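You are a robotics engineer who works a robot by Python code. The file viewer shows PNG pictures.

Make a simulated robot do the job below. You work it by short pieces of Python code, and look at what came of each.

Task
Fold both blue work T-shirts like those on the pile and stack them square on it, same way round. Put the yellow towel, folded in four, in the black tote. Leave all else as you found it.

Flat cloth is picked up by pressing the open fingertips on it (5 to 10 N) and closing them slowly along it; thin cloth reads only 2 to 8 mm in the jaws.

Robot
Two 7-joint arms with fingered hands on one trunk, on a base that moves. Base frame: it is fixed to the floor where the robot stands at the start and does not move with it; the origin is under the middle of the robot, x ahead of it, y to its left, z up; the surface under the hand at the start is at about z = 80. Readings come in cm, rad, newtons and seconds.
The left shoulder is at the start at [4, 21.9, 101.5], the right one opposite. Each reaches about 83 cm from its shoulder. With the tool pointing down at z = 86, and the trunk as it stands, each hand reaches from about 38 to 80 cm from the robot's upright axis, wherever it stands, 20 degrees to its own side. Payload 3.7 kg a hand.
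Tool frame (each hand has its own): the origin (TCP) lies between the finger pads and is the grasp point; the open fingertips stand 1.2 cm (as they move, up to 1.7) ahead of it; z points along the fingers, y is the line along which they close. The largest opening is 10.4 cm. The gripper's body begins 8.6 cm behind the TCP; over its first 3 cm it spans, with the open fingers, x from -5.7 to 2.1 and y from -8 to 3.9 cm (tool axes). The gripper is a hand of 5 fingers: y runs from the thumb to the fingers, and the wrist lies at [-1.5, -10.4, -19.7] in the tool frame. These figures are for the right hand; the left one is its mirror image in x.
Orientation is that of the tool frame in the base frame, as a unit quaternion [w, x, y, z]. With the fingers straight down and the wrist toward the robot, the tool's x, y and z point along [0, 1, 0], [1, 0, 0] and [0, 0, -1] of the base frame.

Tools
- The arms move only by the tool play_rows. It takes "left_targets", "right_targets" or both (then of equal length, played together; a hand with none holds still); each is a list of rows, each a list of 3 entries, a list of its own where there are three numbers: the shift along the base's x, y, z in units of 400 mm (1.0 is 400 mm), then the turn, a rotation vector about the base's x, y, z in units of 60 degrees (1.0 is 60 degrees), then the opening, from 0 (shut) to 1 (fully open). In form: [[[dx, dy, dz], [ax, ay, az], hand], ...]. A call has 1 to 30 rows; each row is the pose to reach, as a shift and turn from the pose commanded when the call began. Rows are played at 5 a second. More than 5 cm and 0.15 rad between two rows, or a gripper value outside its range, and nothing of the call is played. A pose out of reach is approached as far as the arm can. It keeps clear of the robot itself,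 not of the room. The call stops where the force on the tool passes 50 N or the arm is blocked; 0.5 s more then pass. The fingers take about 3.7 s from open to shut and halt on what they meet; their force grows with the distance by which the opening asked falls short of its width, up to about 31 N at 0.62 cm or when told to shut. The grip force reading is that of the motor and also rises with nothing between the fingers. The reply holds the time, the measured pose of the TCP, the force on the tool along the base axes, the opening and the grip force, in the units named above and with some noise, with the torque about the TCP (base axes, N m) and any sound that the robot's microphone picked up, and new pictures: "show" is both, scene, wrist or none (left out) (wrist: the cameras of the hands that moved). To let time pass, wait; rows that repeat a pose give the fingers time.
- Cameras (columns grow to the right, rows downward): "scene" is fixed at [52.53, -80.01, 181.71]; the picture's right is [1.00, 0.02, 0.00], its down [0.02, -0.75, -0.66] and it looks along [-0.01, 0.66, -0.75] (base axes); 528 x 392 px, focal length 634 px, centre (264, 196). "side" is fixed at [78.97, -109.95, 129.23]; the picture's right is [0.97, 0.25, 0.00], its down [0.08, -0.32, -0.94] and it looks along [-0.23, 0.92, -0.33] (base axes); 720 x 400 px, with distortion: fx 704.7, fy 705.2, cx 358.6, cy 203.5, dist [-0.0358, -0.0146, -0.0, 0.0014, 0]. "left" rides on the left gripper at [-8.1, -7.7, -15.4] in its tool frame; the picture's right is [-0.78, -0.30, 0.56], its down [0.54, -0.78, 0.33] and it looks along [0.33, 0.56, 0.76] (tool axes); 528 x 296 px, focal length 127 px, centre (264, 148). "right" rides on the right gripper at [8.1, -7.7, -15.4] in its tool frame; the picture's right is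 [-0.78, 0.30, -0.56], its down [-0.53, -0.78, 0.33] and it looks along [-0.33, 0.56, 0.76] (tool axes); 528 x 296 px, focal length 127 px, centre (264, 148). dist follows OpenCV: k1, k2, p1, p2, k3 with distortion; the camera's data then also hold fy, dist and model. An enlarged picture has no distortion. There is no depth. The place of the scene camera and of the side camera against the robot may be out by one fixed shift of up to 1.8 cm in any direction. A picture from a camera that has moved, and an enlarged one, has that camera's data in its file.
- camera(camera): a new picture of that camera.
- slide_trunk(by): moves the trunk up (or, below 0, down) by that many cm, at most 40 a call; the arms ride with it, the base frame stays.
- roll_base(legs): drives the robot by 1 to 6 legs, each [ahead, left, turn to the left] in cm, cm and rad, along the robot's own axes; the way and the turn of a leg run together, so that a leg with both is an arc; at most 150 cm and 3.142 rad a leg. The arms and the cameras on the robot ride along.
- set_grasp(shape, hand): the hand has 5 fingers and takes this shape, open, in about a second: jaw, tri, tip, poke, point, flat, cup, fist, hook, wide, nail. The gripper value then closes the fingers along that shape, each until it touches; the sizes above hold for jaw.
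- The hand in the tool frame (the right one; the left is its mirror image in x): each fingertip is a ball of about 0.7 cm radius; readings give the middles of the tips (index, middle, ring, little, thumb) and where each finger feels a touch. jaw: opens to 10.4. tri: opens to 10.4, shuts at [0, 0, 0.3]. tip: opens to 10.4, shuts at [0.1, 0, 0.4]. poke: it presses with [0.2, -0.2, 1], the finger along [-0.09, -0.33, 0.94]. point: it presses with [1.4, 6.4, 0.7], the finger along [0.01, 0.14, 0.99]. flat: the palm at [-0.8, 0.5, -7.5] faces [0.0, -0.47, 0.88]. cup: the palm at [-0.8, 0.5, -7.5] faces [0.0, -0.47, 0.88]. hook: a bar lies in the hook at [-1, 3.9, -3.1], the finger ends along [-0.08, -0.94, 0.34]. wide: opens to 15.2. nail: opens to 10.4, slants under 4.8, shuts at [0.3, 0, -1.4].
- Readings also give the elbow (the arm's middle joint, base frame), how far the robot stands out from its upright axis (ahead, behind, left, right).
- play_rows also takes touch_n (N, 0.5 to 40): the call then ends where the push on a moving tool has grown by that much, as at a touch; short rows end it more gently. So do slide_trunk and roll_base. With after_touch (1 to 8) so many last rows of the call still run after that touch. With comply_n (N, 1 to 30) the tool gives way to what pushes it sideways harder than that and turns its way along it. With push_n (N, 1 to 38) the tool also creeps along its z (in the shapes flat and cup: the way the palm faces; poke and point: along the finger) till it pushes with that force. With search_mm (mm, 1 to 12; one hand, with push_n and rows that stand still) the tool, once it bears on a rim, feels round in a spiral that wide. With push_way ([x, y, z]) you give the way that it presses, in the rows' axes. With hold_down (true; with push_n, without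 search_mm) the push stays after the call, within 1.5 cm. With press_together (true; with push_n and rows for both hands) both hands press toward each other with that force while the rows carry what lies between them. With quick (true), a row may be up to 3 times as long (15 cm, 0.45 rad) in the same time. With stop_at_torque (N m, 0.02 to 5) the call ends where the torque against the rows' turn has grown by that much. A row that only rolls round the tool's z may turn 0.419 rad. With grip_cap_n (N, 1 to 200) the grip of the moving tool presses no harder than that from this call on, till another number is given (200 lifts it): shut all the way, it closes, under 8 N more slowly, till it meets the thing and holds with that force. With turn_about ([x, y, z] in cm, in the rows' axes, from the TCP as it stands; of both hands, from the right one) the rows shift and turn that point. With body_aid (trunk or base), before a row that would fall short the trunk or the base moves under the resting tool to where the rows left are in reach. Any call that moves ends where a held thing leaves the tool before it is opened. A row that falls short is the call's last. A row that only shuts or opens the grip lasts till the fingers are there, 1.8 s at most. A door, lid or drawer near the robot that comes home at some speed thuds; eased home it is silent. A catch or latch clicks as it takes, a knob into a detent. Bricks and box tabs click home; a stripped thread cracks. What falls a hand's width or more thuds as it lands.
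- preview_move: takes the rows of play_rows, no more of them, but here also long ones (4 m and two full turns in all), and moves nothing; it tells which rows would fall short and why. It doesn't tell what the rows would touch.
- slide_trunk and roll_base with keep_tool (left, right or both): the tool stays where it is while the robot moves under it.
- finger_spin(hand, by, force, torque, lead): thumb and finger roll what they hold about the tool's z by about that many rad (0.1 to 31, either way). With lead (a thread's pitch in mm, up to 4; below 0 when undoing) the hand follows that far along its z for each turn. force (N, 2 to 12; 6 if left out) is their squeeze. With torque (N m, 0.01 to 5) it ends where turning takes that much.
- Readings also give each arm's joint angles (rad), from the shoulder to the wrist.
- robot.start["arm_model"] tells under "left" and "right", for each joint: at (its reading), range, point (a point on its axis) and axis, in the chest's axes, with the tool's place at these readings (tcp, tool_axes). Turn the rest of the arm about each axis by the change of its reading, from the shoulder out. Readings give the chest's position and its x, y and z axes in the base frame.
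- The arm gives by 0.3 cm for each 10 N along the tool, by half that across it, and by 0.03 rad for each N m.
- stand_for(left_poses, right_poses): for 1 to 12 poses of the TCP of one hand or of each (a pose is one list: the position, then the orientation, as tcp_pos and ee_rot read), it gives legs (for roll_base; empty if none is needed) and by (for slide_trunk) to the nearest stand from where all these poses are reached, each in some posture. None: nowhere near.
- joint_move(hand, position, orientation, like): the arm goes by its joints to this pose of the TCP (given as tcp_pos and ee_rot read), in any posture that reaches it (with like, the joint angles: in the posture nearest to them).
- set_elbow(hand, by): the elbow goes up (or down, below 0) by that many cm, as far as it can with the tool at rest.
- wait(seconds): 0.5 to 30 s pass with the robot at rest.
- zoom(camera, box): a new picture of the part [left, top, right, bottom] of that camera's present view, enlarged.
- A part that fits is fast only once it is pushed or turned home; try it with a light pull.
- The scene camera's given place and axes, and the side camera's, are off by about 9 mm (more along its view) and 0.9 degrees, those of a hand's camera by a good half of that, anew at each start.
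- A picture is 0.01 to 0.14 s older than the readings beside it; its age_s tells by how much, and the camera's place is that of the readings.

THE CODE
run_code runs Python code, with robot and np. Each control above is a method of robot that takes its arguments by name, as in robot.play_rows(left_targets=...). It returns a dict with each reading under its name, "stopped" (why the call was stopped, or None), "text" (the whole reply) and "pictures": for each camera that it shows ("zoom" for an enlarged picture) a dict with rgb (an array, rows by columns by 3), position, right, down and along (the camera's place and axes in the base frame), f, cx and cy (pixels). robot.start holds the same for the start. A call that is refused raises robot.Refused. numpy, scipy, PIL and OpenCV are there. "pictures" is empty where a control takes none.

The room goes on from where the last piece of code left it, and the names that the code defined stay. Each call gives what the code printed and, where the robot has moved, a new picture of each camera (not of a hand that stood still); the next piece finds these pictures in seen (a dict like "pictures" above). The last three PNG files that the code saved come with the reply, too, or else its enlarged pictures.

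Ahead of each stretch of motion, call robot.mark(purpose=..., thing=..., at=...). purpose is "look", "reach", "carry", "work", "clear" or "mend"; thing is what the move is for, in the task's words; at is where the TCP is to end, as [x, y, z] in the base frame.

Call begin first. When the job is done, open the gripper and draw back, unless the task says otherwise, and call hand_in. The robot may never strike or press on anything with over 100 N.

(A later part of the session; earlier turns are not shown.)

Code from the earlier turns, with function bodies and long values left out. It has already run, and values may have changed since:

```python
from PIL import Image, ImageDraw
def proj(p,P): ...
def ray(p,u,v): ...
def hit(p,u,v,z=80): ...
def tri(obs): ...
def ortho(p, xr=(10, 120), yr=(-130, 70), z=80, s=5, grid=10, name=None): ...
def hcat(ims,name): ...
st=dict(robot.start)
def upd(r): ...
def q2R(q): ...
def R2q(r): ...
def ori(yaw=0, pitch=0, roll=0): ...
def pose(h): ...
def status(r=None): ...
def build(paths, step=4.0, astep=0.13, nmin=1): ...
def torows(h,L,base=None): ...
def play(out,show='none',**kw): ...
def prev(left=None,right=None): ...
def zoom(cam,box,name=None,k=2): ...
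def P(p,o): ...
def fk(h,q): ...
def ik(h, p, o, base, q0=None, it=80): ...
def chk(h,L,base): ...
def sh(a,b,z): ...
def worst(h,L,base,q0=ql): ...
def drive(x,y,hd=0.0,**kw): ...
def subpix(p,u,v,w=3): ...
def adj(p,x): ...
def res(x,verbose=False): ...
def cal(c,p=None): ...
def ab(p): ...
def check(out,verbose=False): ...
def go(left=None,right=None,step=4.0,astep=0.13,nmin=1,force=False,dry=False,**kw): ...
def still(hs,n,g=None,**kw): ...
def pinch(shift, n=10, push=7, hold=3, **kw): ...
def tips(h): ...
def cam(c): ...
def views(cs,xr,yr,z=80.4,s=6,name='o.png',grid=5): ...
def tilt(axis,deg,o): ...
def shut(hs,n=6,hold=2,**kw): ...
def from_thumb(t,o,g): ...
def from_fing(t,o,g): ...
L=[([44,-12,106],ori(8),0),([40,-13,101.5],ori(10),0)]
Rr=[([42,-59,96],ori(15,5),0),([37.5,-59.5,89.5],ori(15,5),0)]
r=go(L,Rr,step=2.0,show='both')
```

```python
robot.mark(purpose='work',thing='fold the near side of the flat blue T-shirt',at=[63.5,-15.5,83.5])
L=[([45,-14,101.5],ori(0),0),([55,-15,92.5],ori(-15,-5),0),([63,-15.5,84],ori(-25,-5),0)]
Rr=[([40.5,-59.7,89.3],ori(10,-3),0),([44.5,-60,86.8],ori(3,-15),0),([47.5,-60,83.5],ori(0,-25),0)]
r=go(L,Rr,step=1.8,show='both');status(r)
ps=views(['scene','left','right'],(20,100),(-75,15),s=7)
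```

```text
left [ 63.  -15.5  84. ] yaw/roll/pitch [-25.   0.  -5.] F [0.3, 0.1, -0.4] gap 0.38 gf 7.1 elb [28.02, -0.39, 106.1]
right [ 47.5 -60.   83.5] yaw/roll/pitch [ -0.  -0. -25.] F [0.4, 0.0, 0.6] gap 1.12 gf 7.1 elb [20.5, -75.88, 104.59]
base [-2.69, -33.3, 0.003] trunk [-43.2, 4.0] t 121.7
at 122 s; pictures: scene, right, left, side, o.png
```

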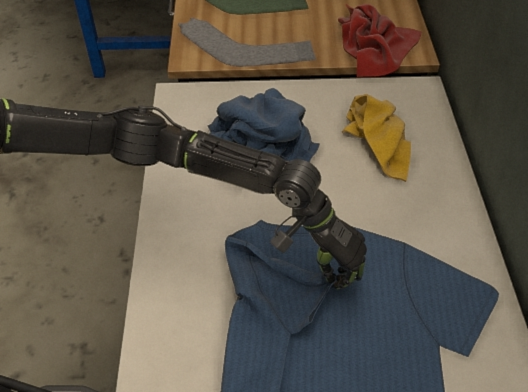

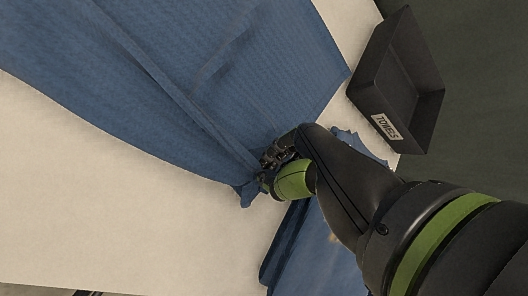

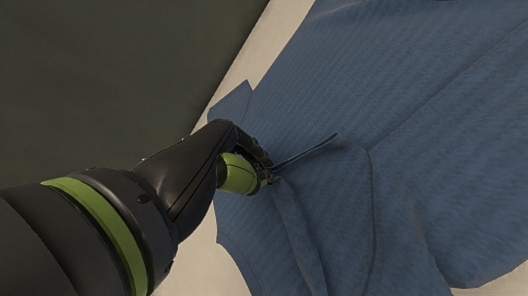

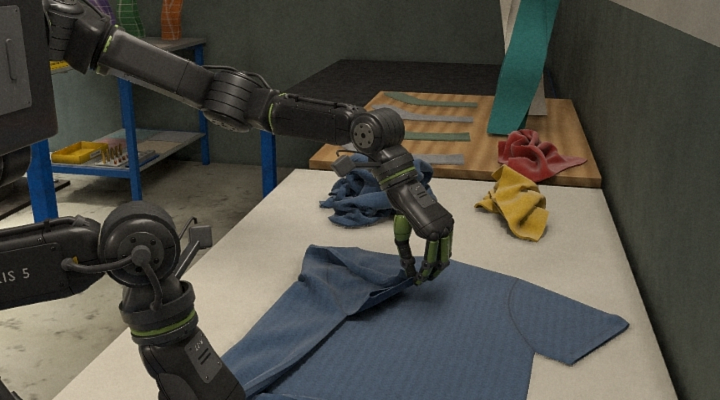

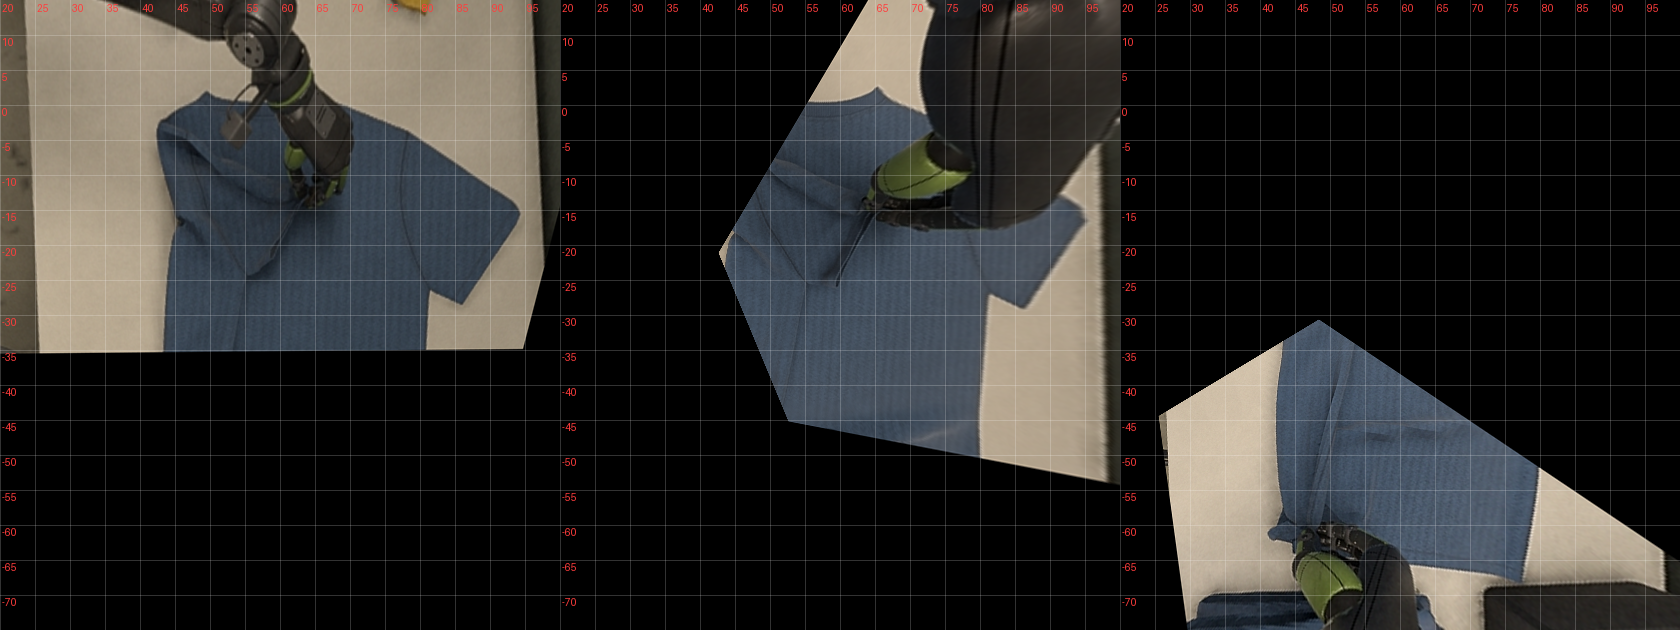

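```python
L=[([63.3,-19.5,83.6],ori(-28,-5),0),([63.6,-20,82.8],ori(-28,-5),0)]
Rr=[([46.8,-62,84],ori(0,-25),0),([46.8,-62.3,83.2],ori(0,-25),0)]
r=go(L,Rr,step=1.0);status(r)
robot.mark(purpose='clear',thing='near flap of the flat blue T-shirt',at=[66,-19,93])
L=[([64.2,-20.3,83.0],ori(-28,-5),0.25),([65.5,-21,86],ori(-28,0),0.3),([66,-19,94],ori(-15,0),0.33)]
Rr=[([47.6,-62.3,83.5],ori(0,-22),0.28),([49.5,-62,86.5],ori(0,-15),0.3),([56,-60,94],ori(0,0),0.33)]
r=go(L,Rr,step=2.0,nmin=4,show='both');status(r)
ps=views(['scene','left','right'],(20,100),(-75,15),s=7)
zoom('right',[150,120,300,270],'a.png');
```

```text
left [ 63.6 -20.   82.8] yaw/roll/pitch [-28.  -0.  -5.] F [0.2, 0.3, -0.3] gap 0.38 gf 6.7 elb [29.01, -3.9, 105.8]
right [ 46.8 -62.3  83.2] yaw/roll/pitch [ -0.   0. -25.] F [0.8, 0.0, 0.5] gap 1.08 gf 6.8 elb [19.3, -77.39, 105.1]
base [-2.69, -33.3, 0.003] trunk [-43.2, 4.0] t 124.4
left [ 65.9 -18.8  94. ] yaw/roll/pitch [-15.   0.   0.] F [0.2, 0.1, -0.4] gap 3.43 gf 0.1 elb [30.01, -1.5, 109.89]
right [ 56. -60.  94.] yaw/roll/pitch [ 0. -0. -0.] F [0.6, -0.2, 0.1] gap 3.43 gf 0.0 elb [21.29, -76.82, 107.12]
base [-2.69, -33.3, 0.003] trunk [-43.2, 4.0] t 127.9
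at 128 s; pictures: scene, right, left, side, o.png, a.png
```

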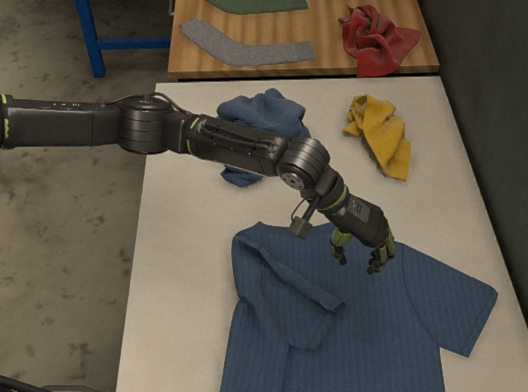

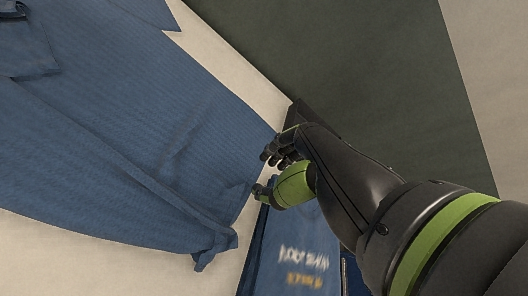

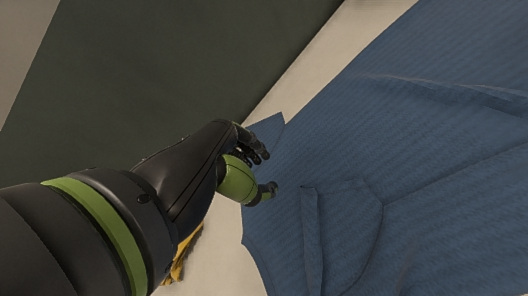

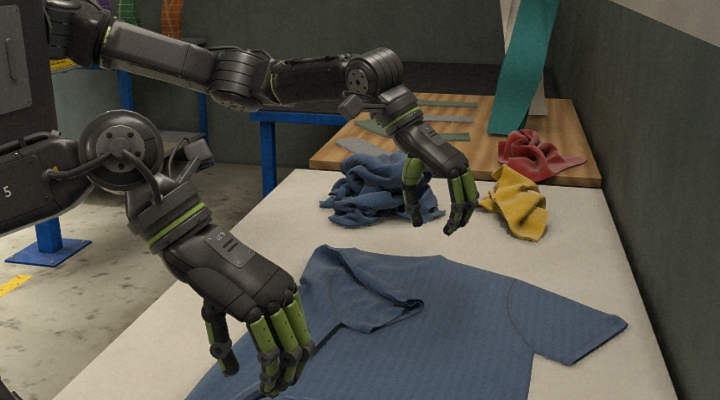

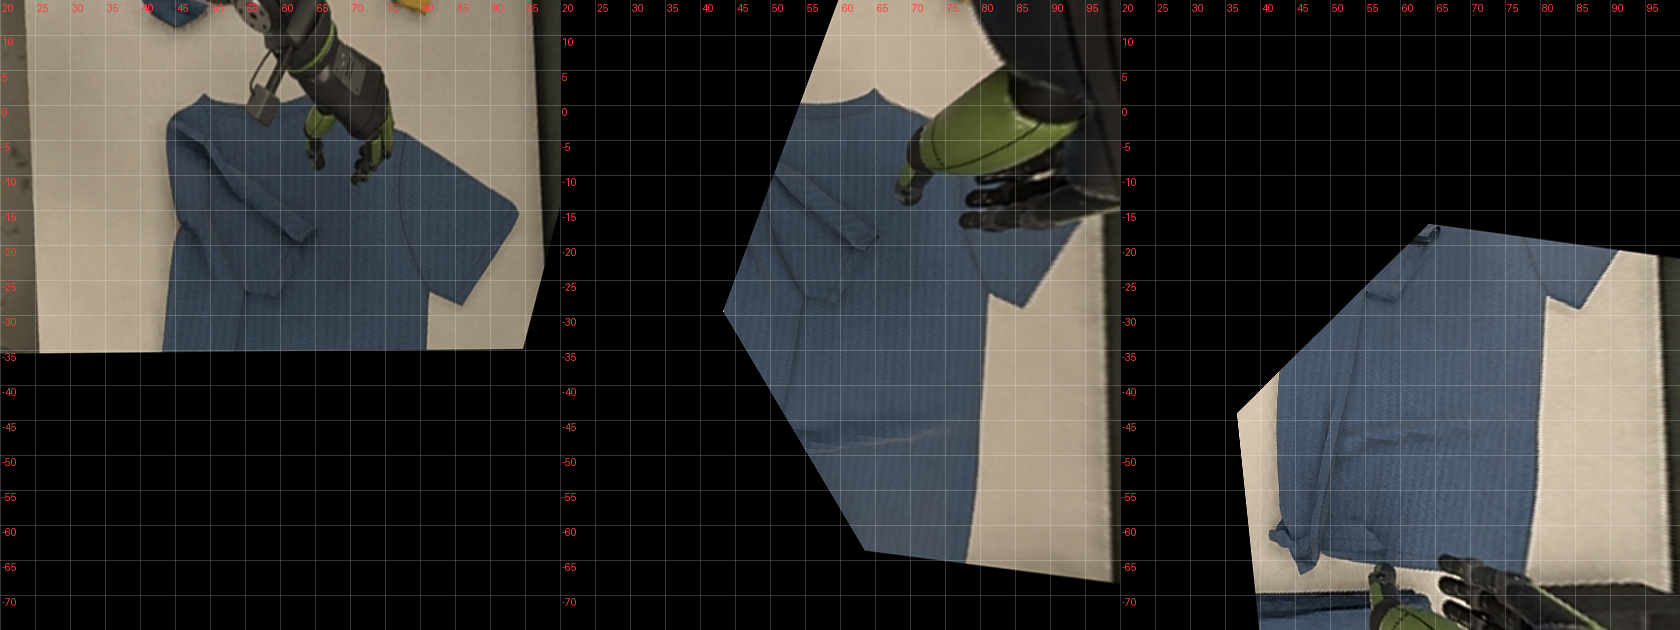

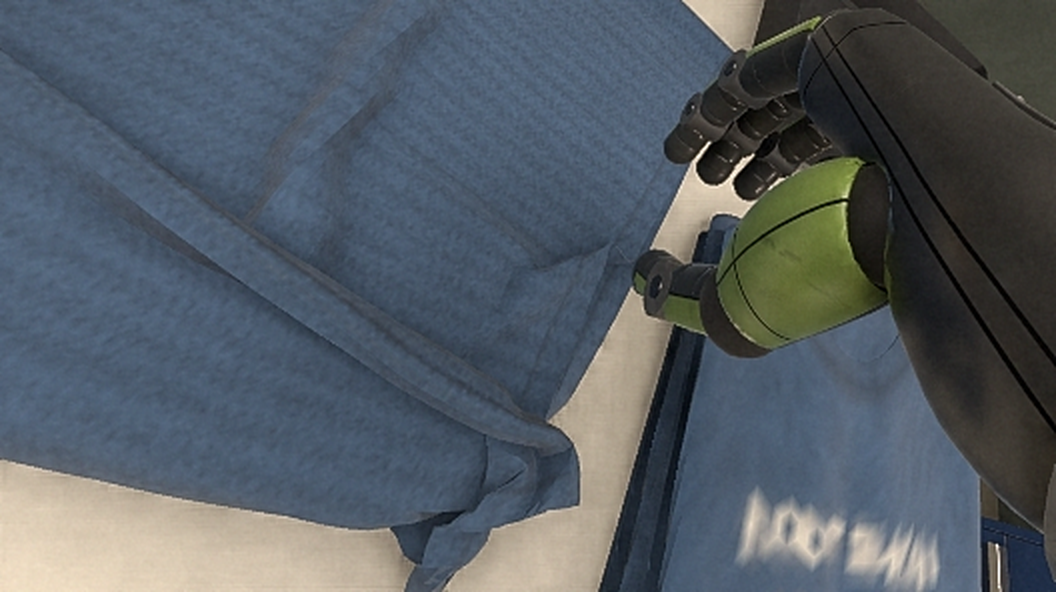

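```python
fl=[([88.9,-17.9,81.3],ori(-32)),([85,-18,86],ori(-25,5)),([71,-18,97.5],ori(0,15)),([62,-18,91],ori(15,25)),([54,-18,84],ori(28,30))]
fr=[([75.3,-61.3,81.3],ori(-5)),([73,-61.3,83],ori(-5,5)),([69,-61.3,86],ori(-5,20)),([66,-61.3,85],ori(-5,30)),([63,-61.3,83],ori(-5,40))]
for b in[(15,-38,0,119.5),(18,-38,0,119.5),(18,-44,0,119.5),(18,-48,0,123),(21,-48,0,123)]:
    print(b,[worst('left',[f],b) for f in fl],worst('right',fr,b))
```

```text
(15, -38, 0, 119.5) [(np.float64(4.5), np.float64(0.27)), (np.float64(0.0), np.float64(0.75)), (np.float64(0.0), np.float64(0.55)), (np.float64(0.0), np.float64(0.27)), (np.float64(0.0), np.float64(0.3))] (np.float64(0.0), np.float64(0.51))
(18, -38, 0, 119.5) [(np.float64(1.0), np.float64(0.19)), (np.float64(0.0), np.float64(0.89)), (np.float64(0.0), np.float64(0.43)), (np.float64(0.0), np.float64(0.17)), (np.float64(0.0), np.float64(0.24))] (np.float64(0.0), np.float64(0.41))
(18, -44, 0, 119.5) [(np.float64(2.1), np.float64(0.27)), (np.float64(0.0), np.float64(0.93)), (np.float64(0.0), np.float64(0.45)), (np.float64(0.0), np.float64(0.16)), (np.float64(0.0), np.float64(0.19))] (np.float64(0.0), np.float64(0.43))
(18, -48, 0, 123) [(np.float64(4.3), np.float64(0.27)), (np.float64(0.0), np.float64(0.76)), (np.float64(0.0), np.float64(0.52)), (np.float64(0.0), np.float64(0.25)), (np.float64(0.0), np.float64(0.3))] (np.float64(0.0), np.float64(0.56))
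(21, -48, 0, 123) [(np.float64(1.0), np.float64(0.19)), (np.float64(0.0), np.float64(1.0)), (np.float64(0.0), np.float64(0.41)), (np.float64(0.0), np.float64(0.17)), (np.float64(0.0), np.float64(0.25))] (np.float64(0.0), np.float64(0.48))
at 128 s; pictures: none, as the robot has not moved
```

```python
robot.mark(purpose='reach',thing='flat blue T-shirt, far sleeve and hem corner',at=[88.9,-17.9,81.3])
r=drive(20.5,-35.5);status(r)
r=go([([88.7,-18,85],ori(-32),0.33)],[([75.3,-61.3,85],ori(-5),0.33)],step=2.0,show='both');status(r)
def over(h,xr,yr,z=80.4,s=22,box=[190,110,340,240],name=None):
    zz=cal(h,zoom(h,box))
    I=ortho(zz,xr=xr,yr=yr,z=z,s=s,grid=2);D=ImageDraw.Draw(I)
    for t in tips(h):
        u,v=(t[0]-xr[0])*s,(yr[1]-t[1])*s;D.ellipse([u-.7*s,v-.7*s,u+.7*s,v+.7*s],outline=(255,255,0))
    if name:I.save(name)
    return I
hcat([over('left',(76,102),(-32,-8)),over('right',(64,90),(-72,-48)),ortho(cam('scene'),xr=(76,102),yr=(-32,-8),z=80.4,s=22,grid=2)],'o.png')
```

```text
left [ 89.2 -21.3  94. ] yaw/roll/pitch [-15.   0.   0.] F [-0.2, 0.1, -0.4] gap 3.43 gf 0.0 elb [53.2, -3.91, 109.9]
right [ 79.2 -62.4  94. ] yaw/roll/pitch [-0. -0. -0.] F [0.0, 0.1, 0.3] gap 3.43 gf 0.1 elb [44.41, -79.12, 107.11]
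base [20.9, -35.98, -0.003] trunk [-43.2, 3.9] t 130.5
left [ 88.7 -18.   85. ] yaw/roll/pitch [-32.  -0.   0.] F [0.0, 0.3, -0.1] gap 3.43 gf 0.1 elb [51.91, -3.89, 106.6]
right [ 75.3 -61.3  85. ] yaw/roll/pitch [-5.  0.  0.] F [0.5, -0.4, 0.4] gap 3.43 gf 0.1 elb [40.9, -79.39, 103.1]
base [20.9, -35.98, -0.003] trunk [-43.2, 3.9] t 131.9
at 132 s; pictures: scene, right, left, side, o.png
```

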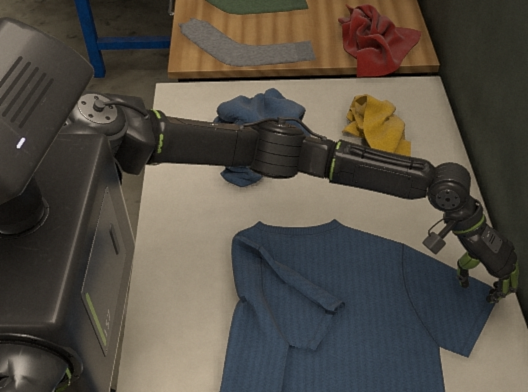

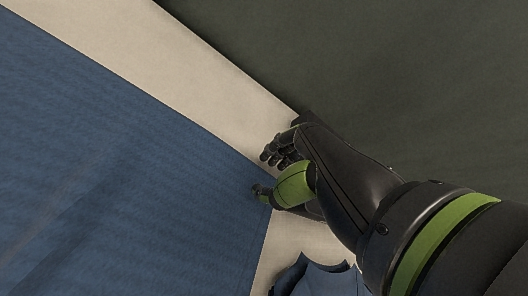

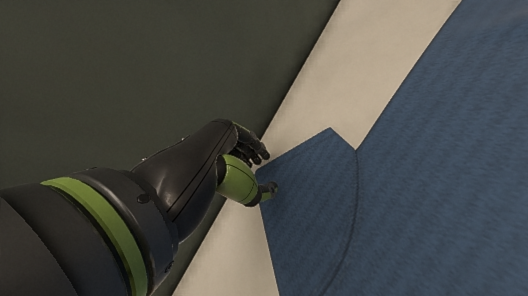

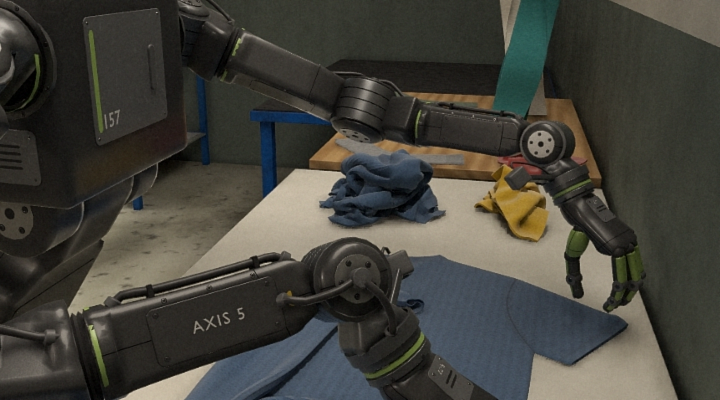

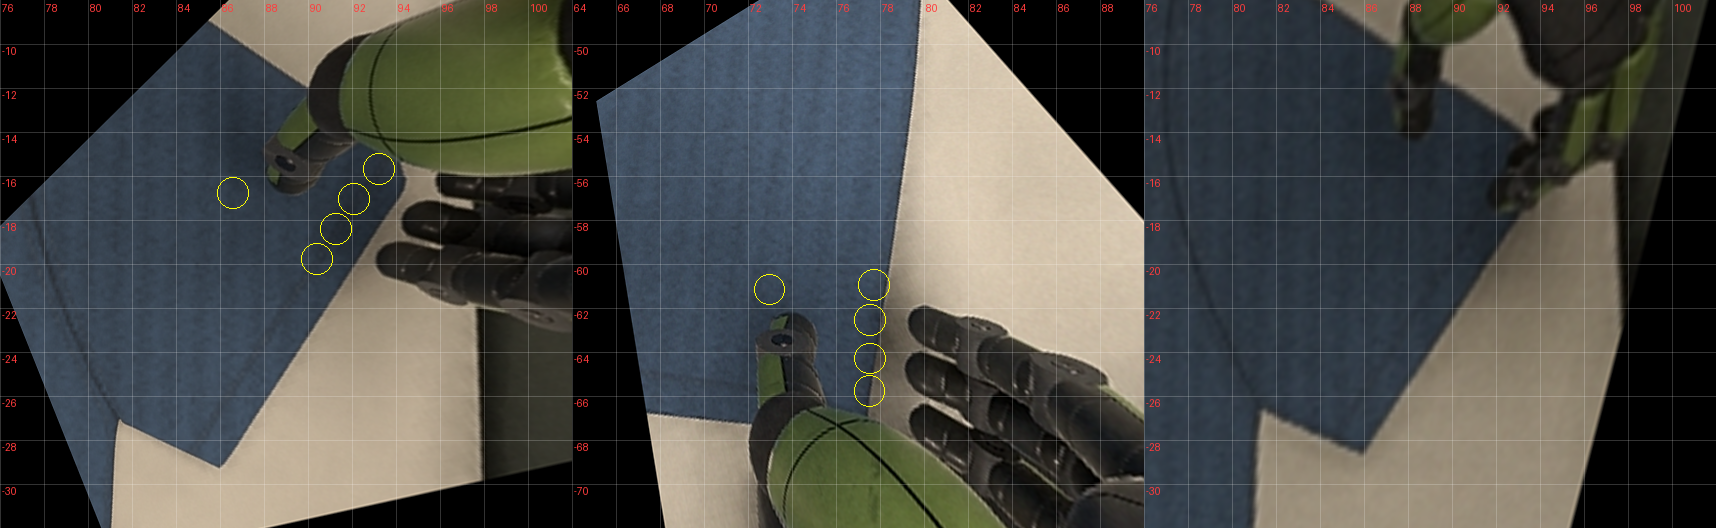

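```python
r=go([([88.9,-18.4,82.0],ori(-32),0.33)],[([75.1,-61.3,82.0],ori(-6),0.33)],step=1.0)
r=still(['left','right'],6,push_n=6);status(r)
r=pinch({'left':-1.4,'right':-1.4},n=8,hold=3,push=6,grip_cap_n=7,show='both');status(r)
print(st['left_fingertips'],st['right_fingertips'])
zoom('left',[200,100,360,230],'a.png');zoom('right',[180,100,340,230],'b.png');zoom('side',[520,260,660,370],'c.png',k=1)
```

```text
left [ 89.  -18.4  81.3] yaw/roll/pitch [-32.   0.   0.] F [-0.3, 0.5, 5.5] gap 3.29 gf 0.0 elb [52.19, -6.1, 105.68]
right [ 75.  -61.3  81.3] yaw/roll/pitch [-6.  0. -0.] F [0.5, -0.4, 2.7] gap 3.46 gf 0.1 elb [40.3, -78.59, 101.72]
base [20.9, -35.98, -0.003] trunk [-43.2, 3.9] t 134.9
left [ 87.9 -17.8  81.1] yaw/roll/pitch [-32.   0.   0.] F [1.4, -0.8, 5.5] gap 2.2 gf 7.2 elb [51.11, -4.31, 104.8]
right [ 73.9 -61.2  81.2] yaw/roll/pitch [-6.  0.  0.] F [1.2, -0.8, 6.2] gap 1.29 gf 7.6 elb [39.52, -79.1, 101.51]
base [20.9, -35.98, -0.003] trunk [-43.2, 3.9] t 137.6
[[-0.64, 1.55, 0.16], [1.05, 1.62, 0.19], [2.67, 1.4, -0.03], [4.26, 1.55, -1.15], [-0.09, -0.87, 0.04]] [[0.54, 1.21, 0.28], [-1.12, 1.3, 0.23], [-2.8, 0.95, 0.0], [-4.19, 1.24, -1.19], [0.11, -0.74, 0.05]]
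at 138 s; pictures: scene, right, left, side, a.png, b.png, c.png
```

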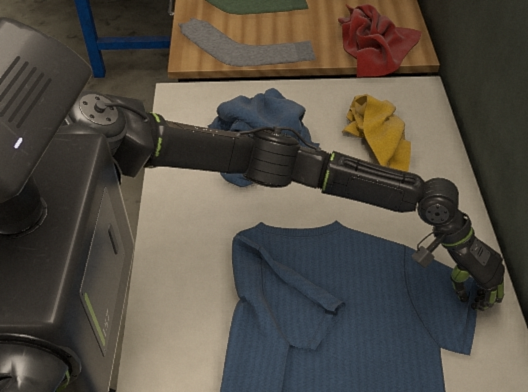

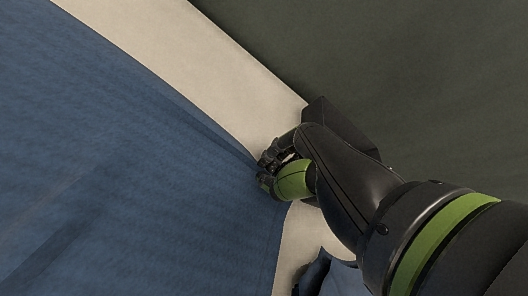

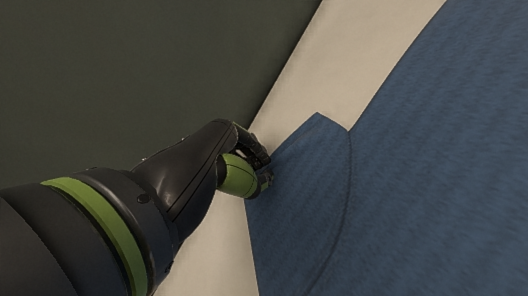

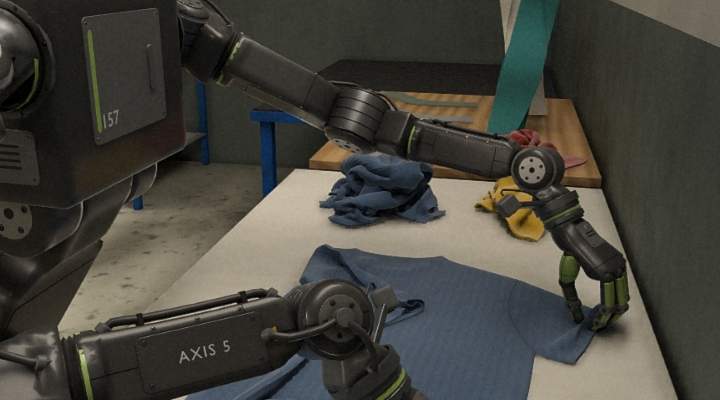

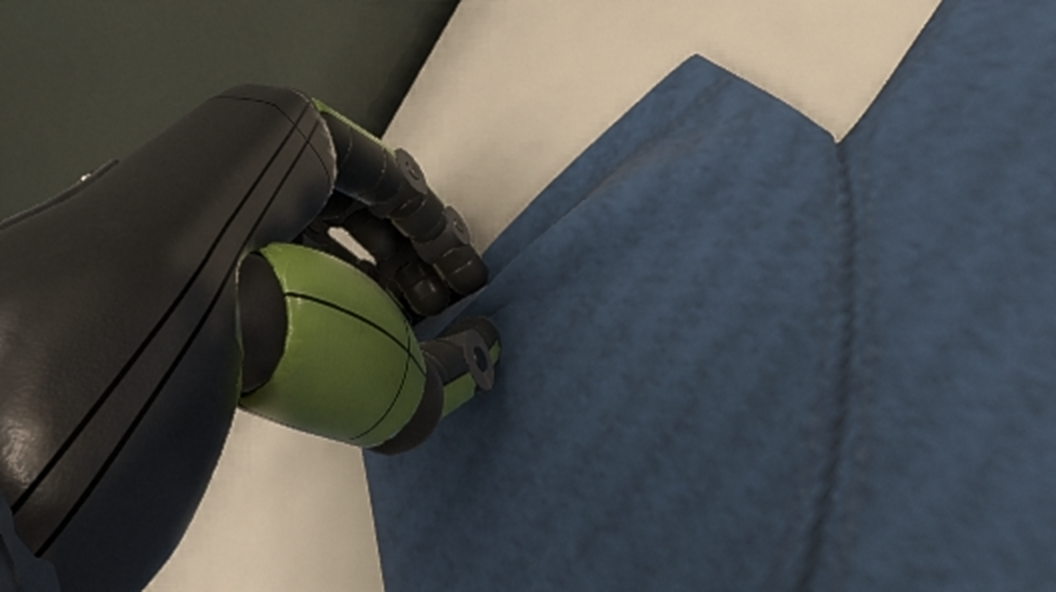

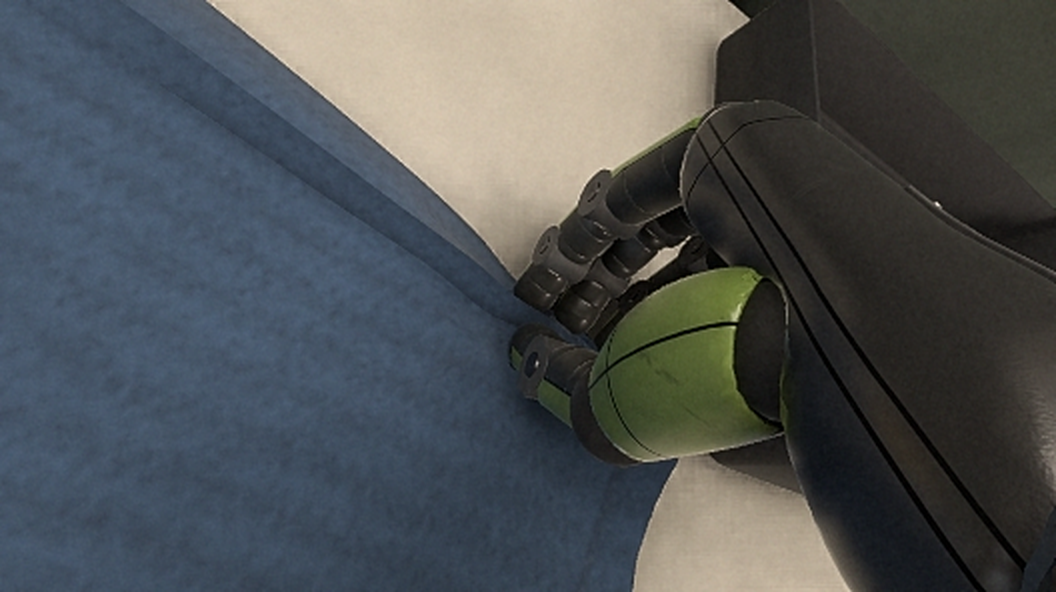

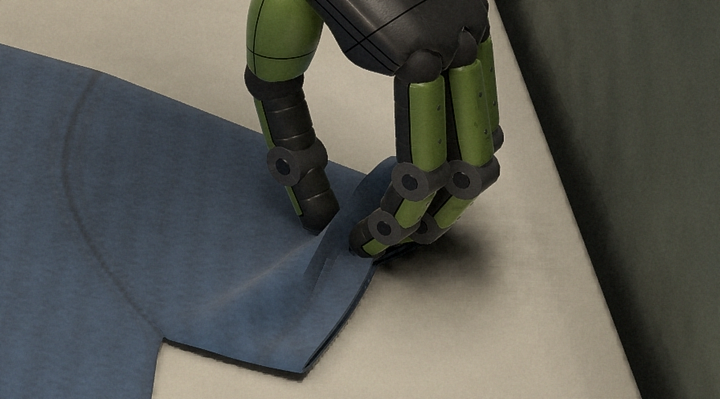

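```python
r=still(['left','right'],5,g=0,push_n=3.5,grip_cap_n=10,show='wrist');status(r)
print(st['left_fingertips'],st['right_fingertips'])
zoom('left',[200,100,360,230],'a.png');zoom('right',[180,100,340,230],'b.png');zoom('side',[520,260,660,370],'c.png',k=1)
```

```text
left [ 87.8 -17.7  81.2] yaw/roll/pitch [-32.   0.   0.] F [1.0, -0.2, 3.5] gap 1.19 gf 10.1 elb [51.09, -4.21, 104.89]
right [ 73.8 -61.2  81.2] yaw/roll/pitch [-6.  0.  0.] F [0.6, -0.6, 4.4] gap 0.94 gf 9.7 elb [39.5, -79.21, 101.5]
base [20.9, -35.98, -0.003] trunk [-43.2, 3.9] t 139.7
[[-0.59, 1.19, 0.36], [1.1, 1.16, 0.26], [2.66, 0.93, 0.03], [4.29, 1.1, -1.16], [-0.1, -0.37, 0.05]] [[0.6, 1.04, 0.31], [-1.11, 1.08, 0.35], [-2.78, 0.71, 0.06], [-4.15, 0.88, -1.25], [0.09, -0.47, 0.13]]
at 140 s; pictures: scene, right, left, side, a.png, b.png, c.png
```

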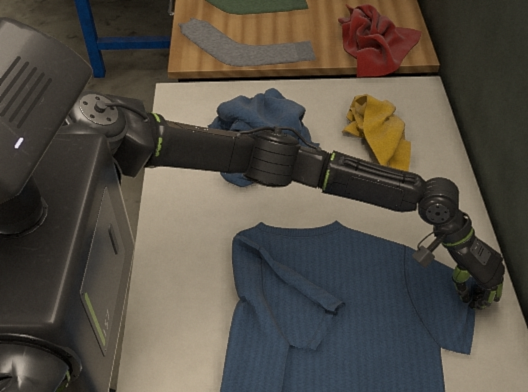

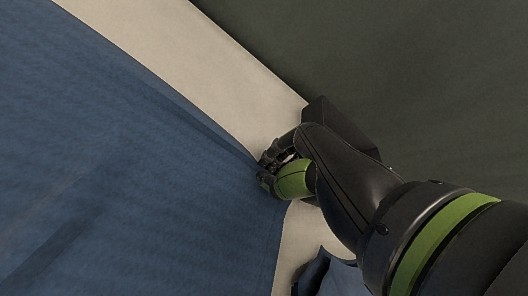

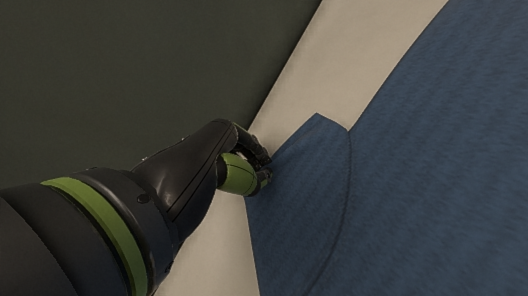

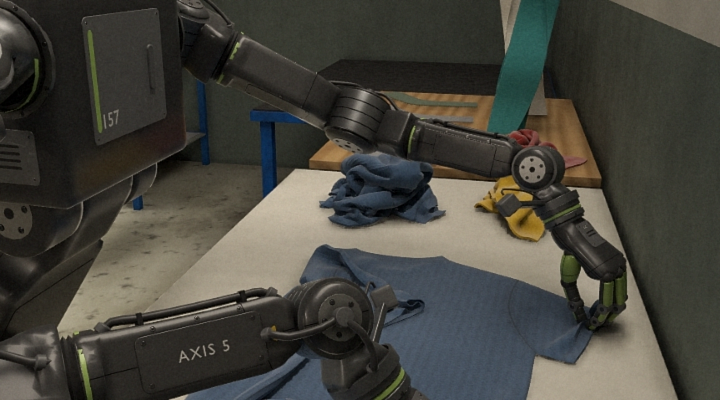

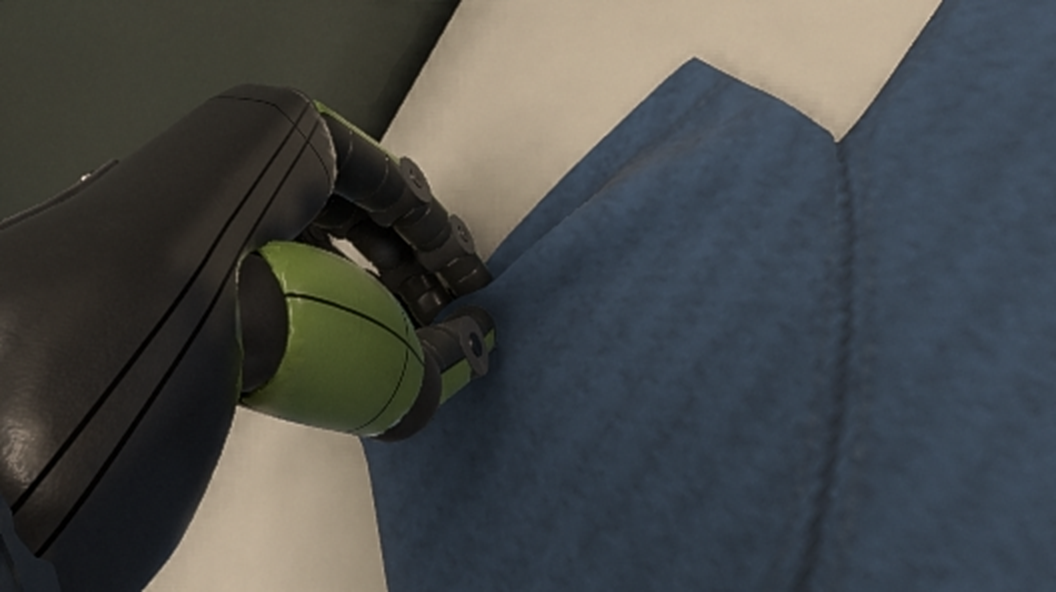

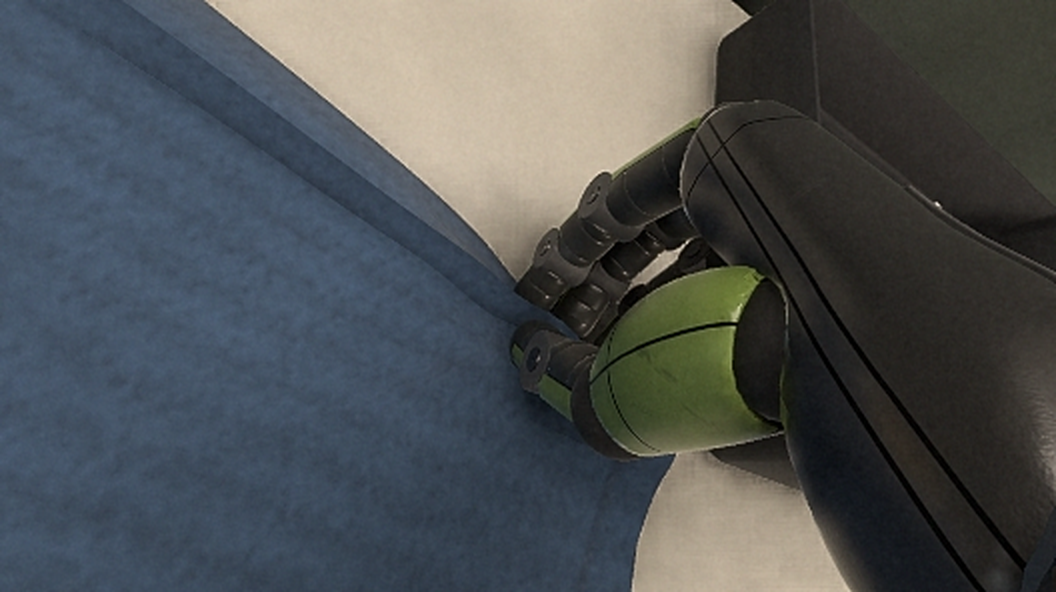

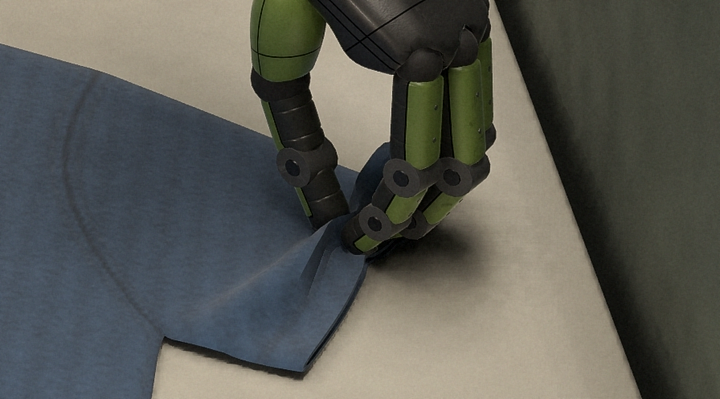

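```python
robot.mark(purpose='work',thing='fold the far side of the flat blue T-shirt',at=[54.5,-17,84.3])
L=[([86,-17.7,84.5],ori(-28,3),0),([71,-17.5,98],ori(0,15),0)]
Rr=[([73.4,-61.2,82.8],ori(-6,5),0),([68.8,-61,87.3],ori(-5,20),0)]
L2=[([62,-17.2,92],ori(14,25),0),([54.5,-17,84.5],ori(26,30),0)]
R2_=[([66,-60.8,86],ori(-4,32),0),([63.3,-60.6,83.3],ori(-3,42),0)]
go(L+L2,Rr+R2_,step=1.8,dry=True)
r=go(L,Rr,step=1.8,grip_cap_n=7);status(r)
if not r['stopped'] and min(st['left_finger_gap'],st['right_finger_gap'])>0.1:
    r=go(L2,R2_,step=1.8,show='both');status(r)
ps=views(['scene','left','right'],(20,100),(-75,15),s=7)
```

```text
every row is in reach
left [ 70.9 -17.5  97.7] yaw/roll/pitch [-0.  0. 15.] F [-0.5, 0.1, -0.2] gap 1.01 gf 7.6 elb [41.71, 7.6, 103.49]
right [ 68.8 -60.9  87.1] yaw/roll/pitch [-5.  0. 19.] F [0.2, -0.5, -0.1] gap 0.66 gf 7.0 elb [32.91, -83.2, 102.61]
base [20.9, -35.98, -0.003] trunk [-43.2, 3.9] t 144.1
left [ 54.4 -16.9  84.5] yaw/roll/pitch [26. -0. 30.] F [-0.5, 0.7, 0.7] gap 0.53 gf 7.2 elb [27.6, 3.9, 93.31]
right [ 63.2 -60.6  83.4] yaw/roll/pitch [-3. -0. 42.] F [0.2, -0.5, 0.2] gap 0.66 gf 7.1 elb [24.81, -82.81, 100.11]
base [20.9, -35.98, -0.003] trunk [-43.2, 3.9] t 147.9
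at 148 s; pictures: scene, right, left, side, o.png
```

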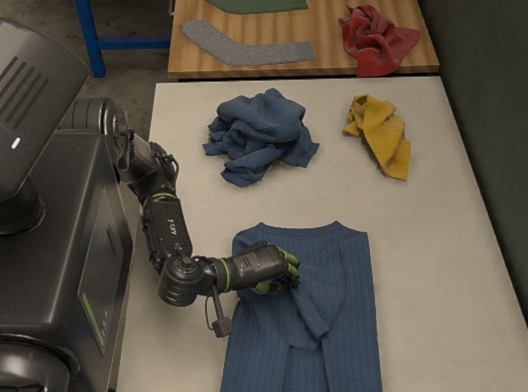

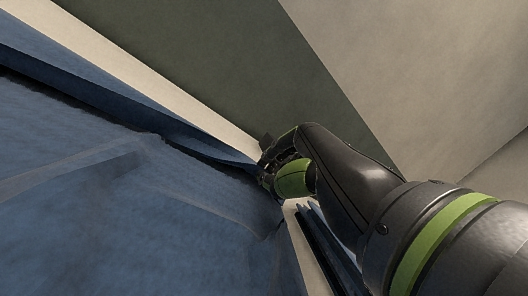

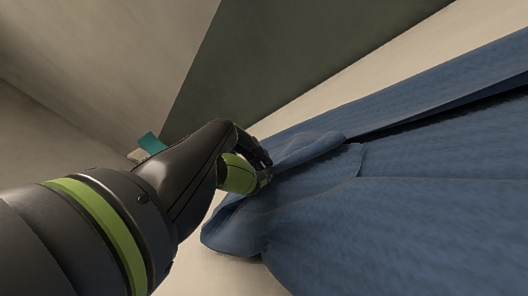

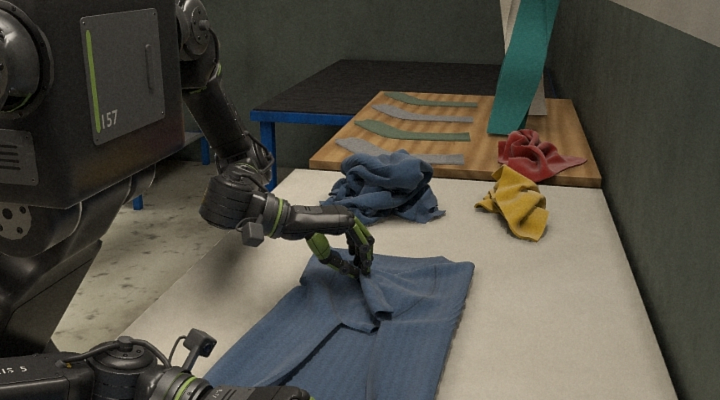

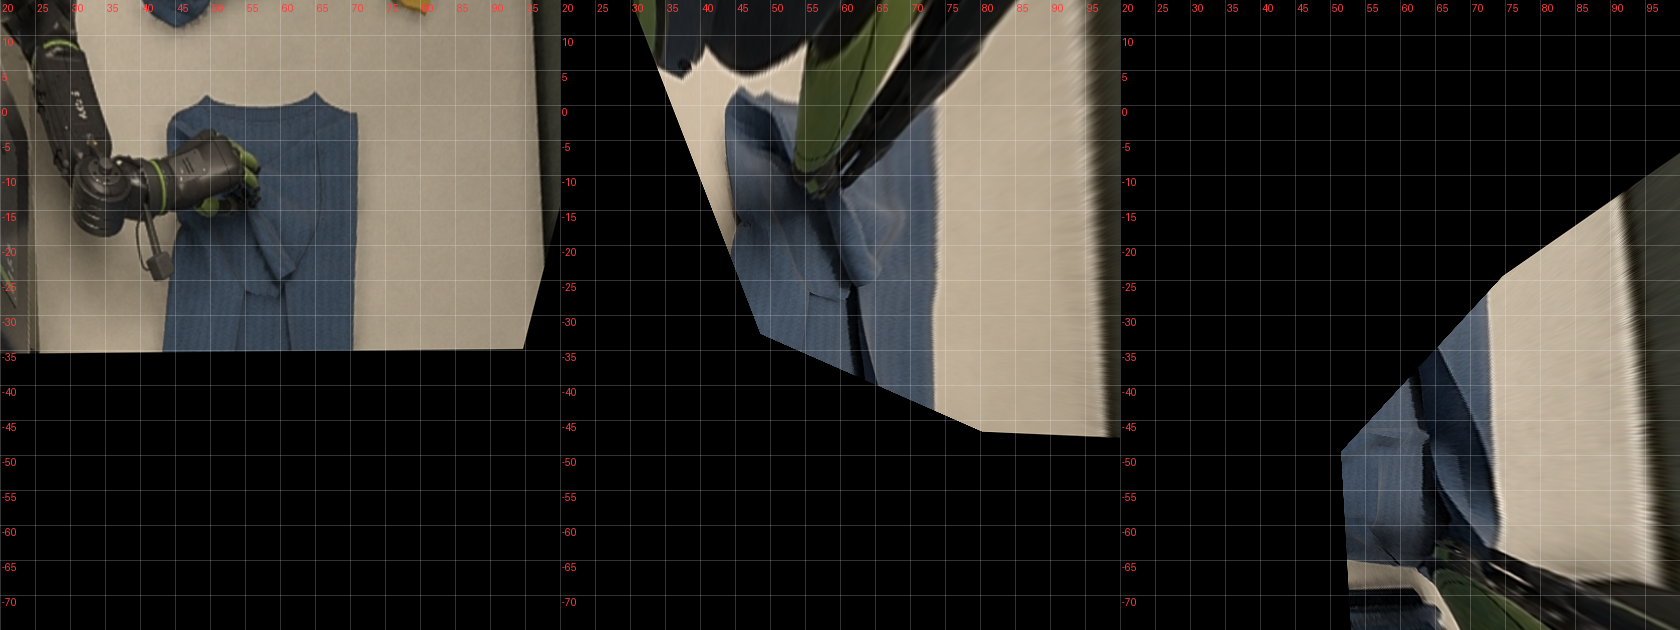

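```python
robot.mark(purpose='clear',thing='far flap of the flat blue T-shirt',at=[52,-14,95])
L=[([54,-17.2,84.6],ori(26,24),0.2),([50.5,-19,84.5],ori(26,15),0.22),([52,-14,95],ori(5,5),0.33)]
Rr=[([62.8,-60.6,83.5],ori(-3,34),0.2),([59.5,-60.4,83.3],ori(-3,20),0.22),([56,-58,95],ori(0,5),0.33)]
r=go(L,Rr,step=2.0,nmin=4,show='both');status(r)
ps=views(['scene','left','right'],(20,100),(-75,15),s=7)
zoom('right',[130,90,310,270],'a.png');zoom('side',[220,230,500,400],'b.png',k=1)
```

```text
left hand would fall short: row 9, 10, 11, 12, 13, 14, 15 (row 9: joint 4 at its end (1 is at the shoulder); short by 0.4 cm and 0.017 rad; the last pose is in reach with the trunk moved by -25.0 cm; with body_aid the robot looks for a place from which the rows are in reach)
right hand would fall short: row 12, 13, 14, 15 (row 12: joint 4 at its end (1 is at the shoulder); short by 0.5 cm and 0.017 rad; the last pose is in reach with the trunk moved by -20.0 cm; with body_aid the robot looks for a place from which the rows are in reach)
Traceback (most recent call last):
  File "code49", line 5, in <module>
    r=go(L,Rr,step=2.0,nmin=4,show='both');status(r)
  File "code14", line 13, in go
    if not check(out) and not force: raise RuntimeError('would fall short; not moved')
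                                     ^^^^^^^^^^^^^^^^^^^^^^^^^^^^^^^^^^^^^^^^^^^^^^^^^
RuntimeError: would fall short; not moved
at 148 s; pictures: scene, side
```

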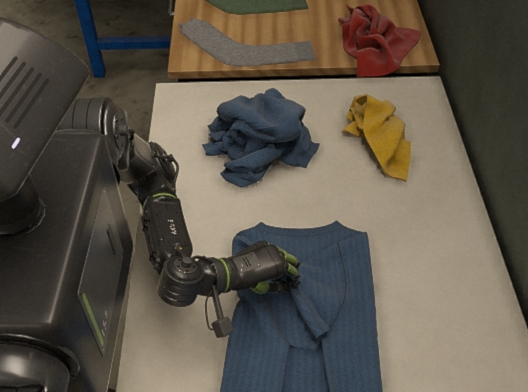

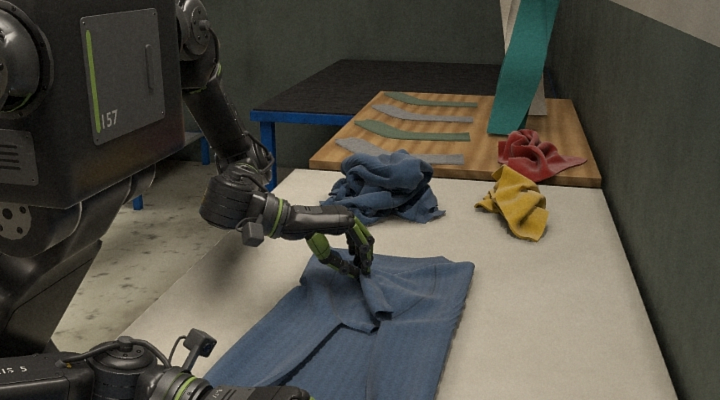

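```python
L=[([54,-17.2,84.6],ori(26,24),0.2),([51.5,-18.5,84.6],ori(24,20),0.22),([54,-16,89],ori(15,18),0.3),([62,-12,96],ori(0,8),0.33)]
Rr=[([62.8,-60.6,83.5],ori(-3,34),0.2),([59.5,-60.4,83.3],ori(-3,22),0.22),([60,-59,88],ori(-2,15),0.3),([63,-57,96],ori(0,5),0.33)]
r=go(L,Rr,step=2.2,nmin=3,show='both');status(r)
ps=views(['scene','left','right'],(20,100),(-75,15),s=7)
zoom('right',[100,90,310,296],'a.png');zoom('side',[220,230,500,400],'b.png',k=1)
```

```text
left hand would fall short: row 8, 9, 10, 11, 12, 13, 14, 15 (row 8: joint 4 at its end (1 is at the shoulder); short by 1.1 cm and 0.035 rad; another posture of the arm reaches the last pose; with body_aid the robot looks for a place from which the rows are in reach)
Traceback (most recent call last):
  File "code50", line 4, in <module>
    r=go(L,Rr,step=2.2,nmin=3,show='both');status(r)
  File "code14", line 13, in go
    if not check(out) and not force: raise RuntimeError('would fall short; not moved')
                                     ^^^^^^^^^^^^^^^^^^^^^^^^^^^^^^^^^^^^^^^^^^^^^^^^^
RuntimeError: would fall short; not moved
at 148 s; pictures: scene, side
```

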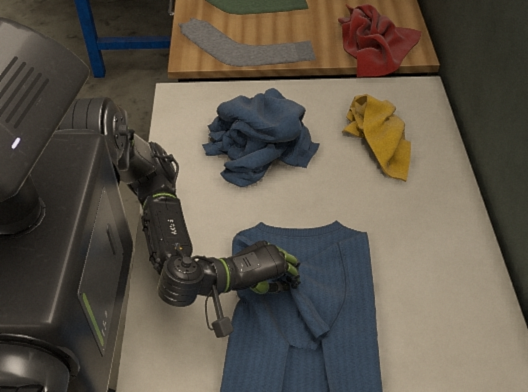

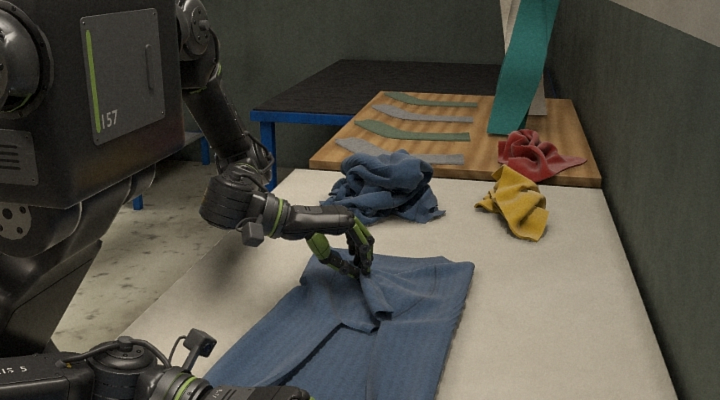

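```python
Rr=[([62.8,-60.6,83.6],ori(-3,36),0.2),([59.5,-60.4,83.5],ori(-3,26),0.22),([60,-59,88],ori(0,20),0.3),([60,-57,94],ori(20,5),0.33)]
L=[([54,-17.2,84.8],ori(24,30),0.2),([51.5,-18.3,85.2],ori(18,30),0.22),([55,-18,88.5],ori(0,26),0.3),([64,-18,96],ori(-30,8),0.33)]
if go(L,Rr,step=2.2,nmin=3,dry=True):
    r=go(L,Rr,step=2.2,nmin=3,show='both');status(r)
    ps=views(['scene','left','right'],(20,100),(-75,15),s=7)
    zoom('right',[100,90,310,296],'a.png');zoom('side',[220,230,500,400],'b.png',k=1)
```

```text
left hand would fall short: row 9, 10, 11, 12, 13, 14, 15 (row 9: joint 4 at its end (1 is at the shoulder); short by 1.7 cm and 0.105 rad; another posture of the arm reaches the last pose; with body_aid the robot looks for a place from which the rows are in reach)
at 148 s; pictures: scene, side
```

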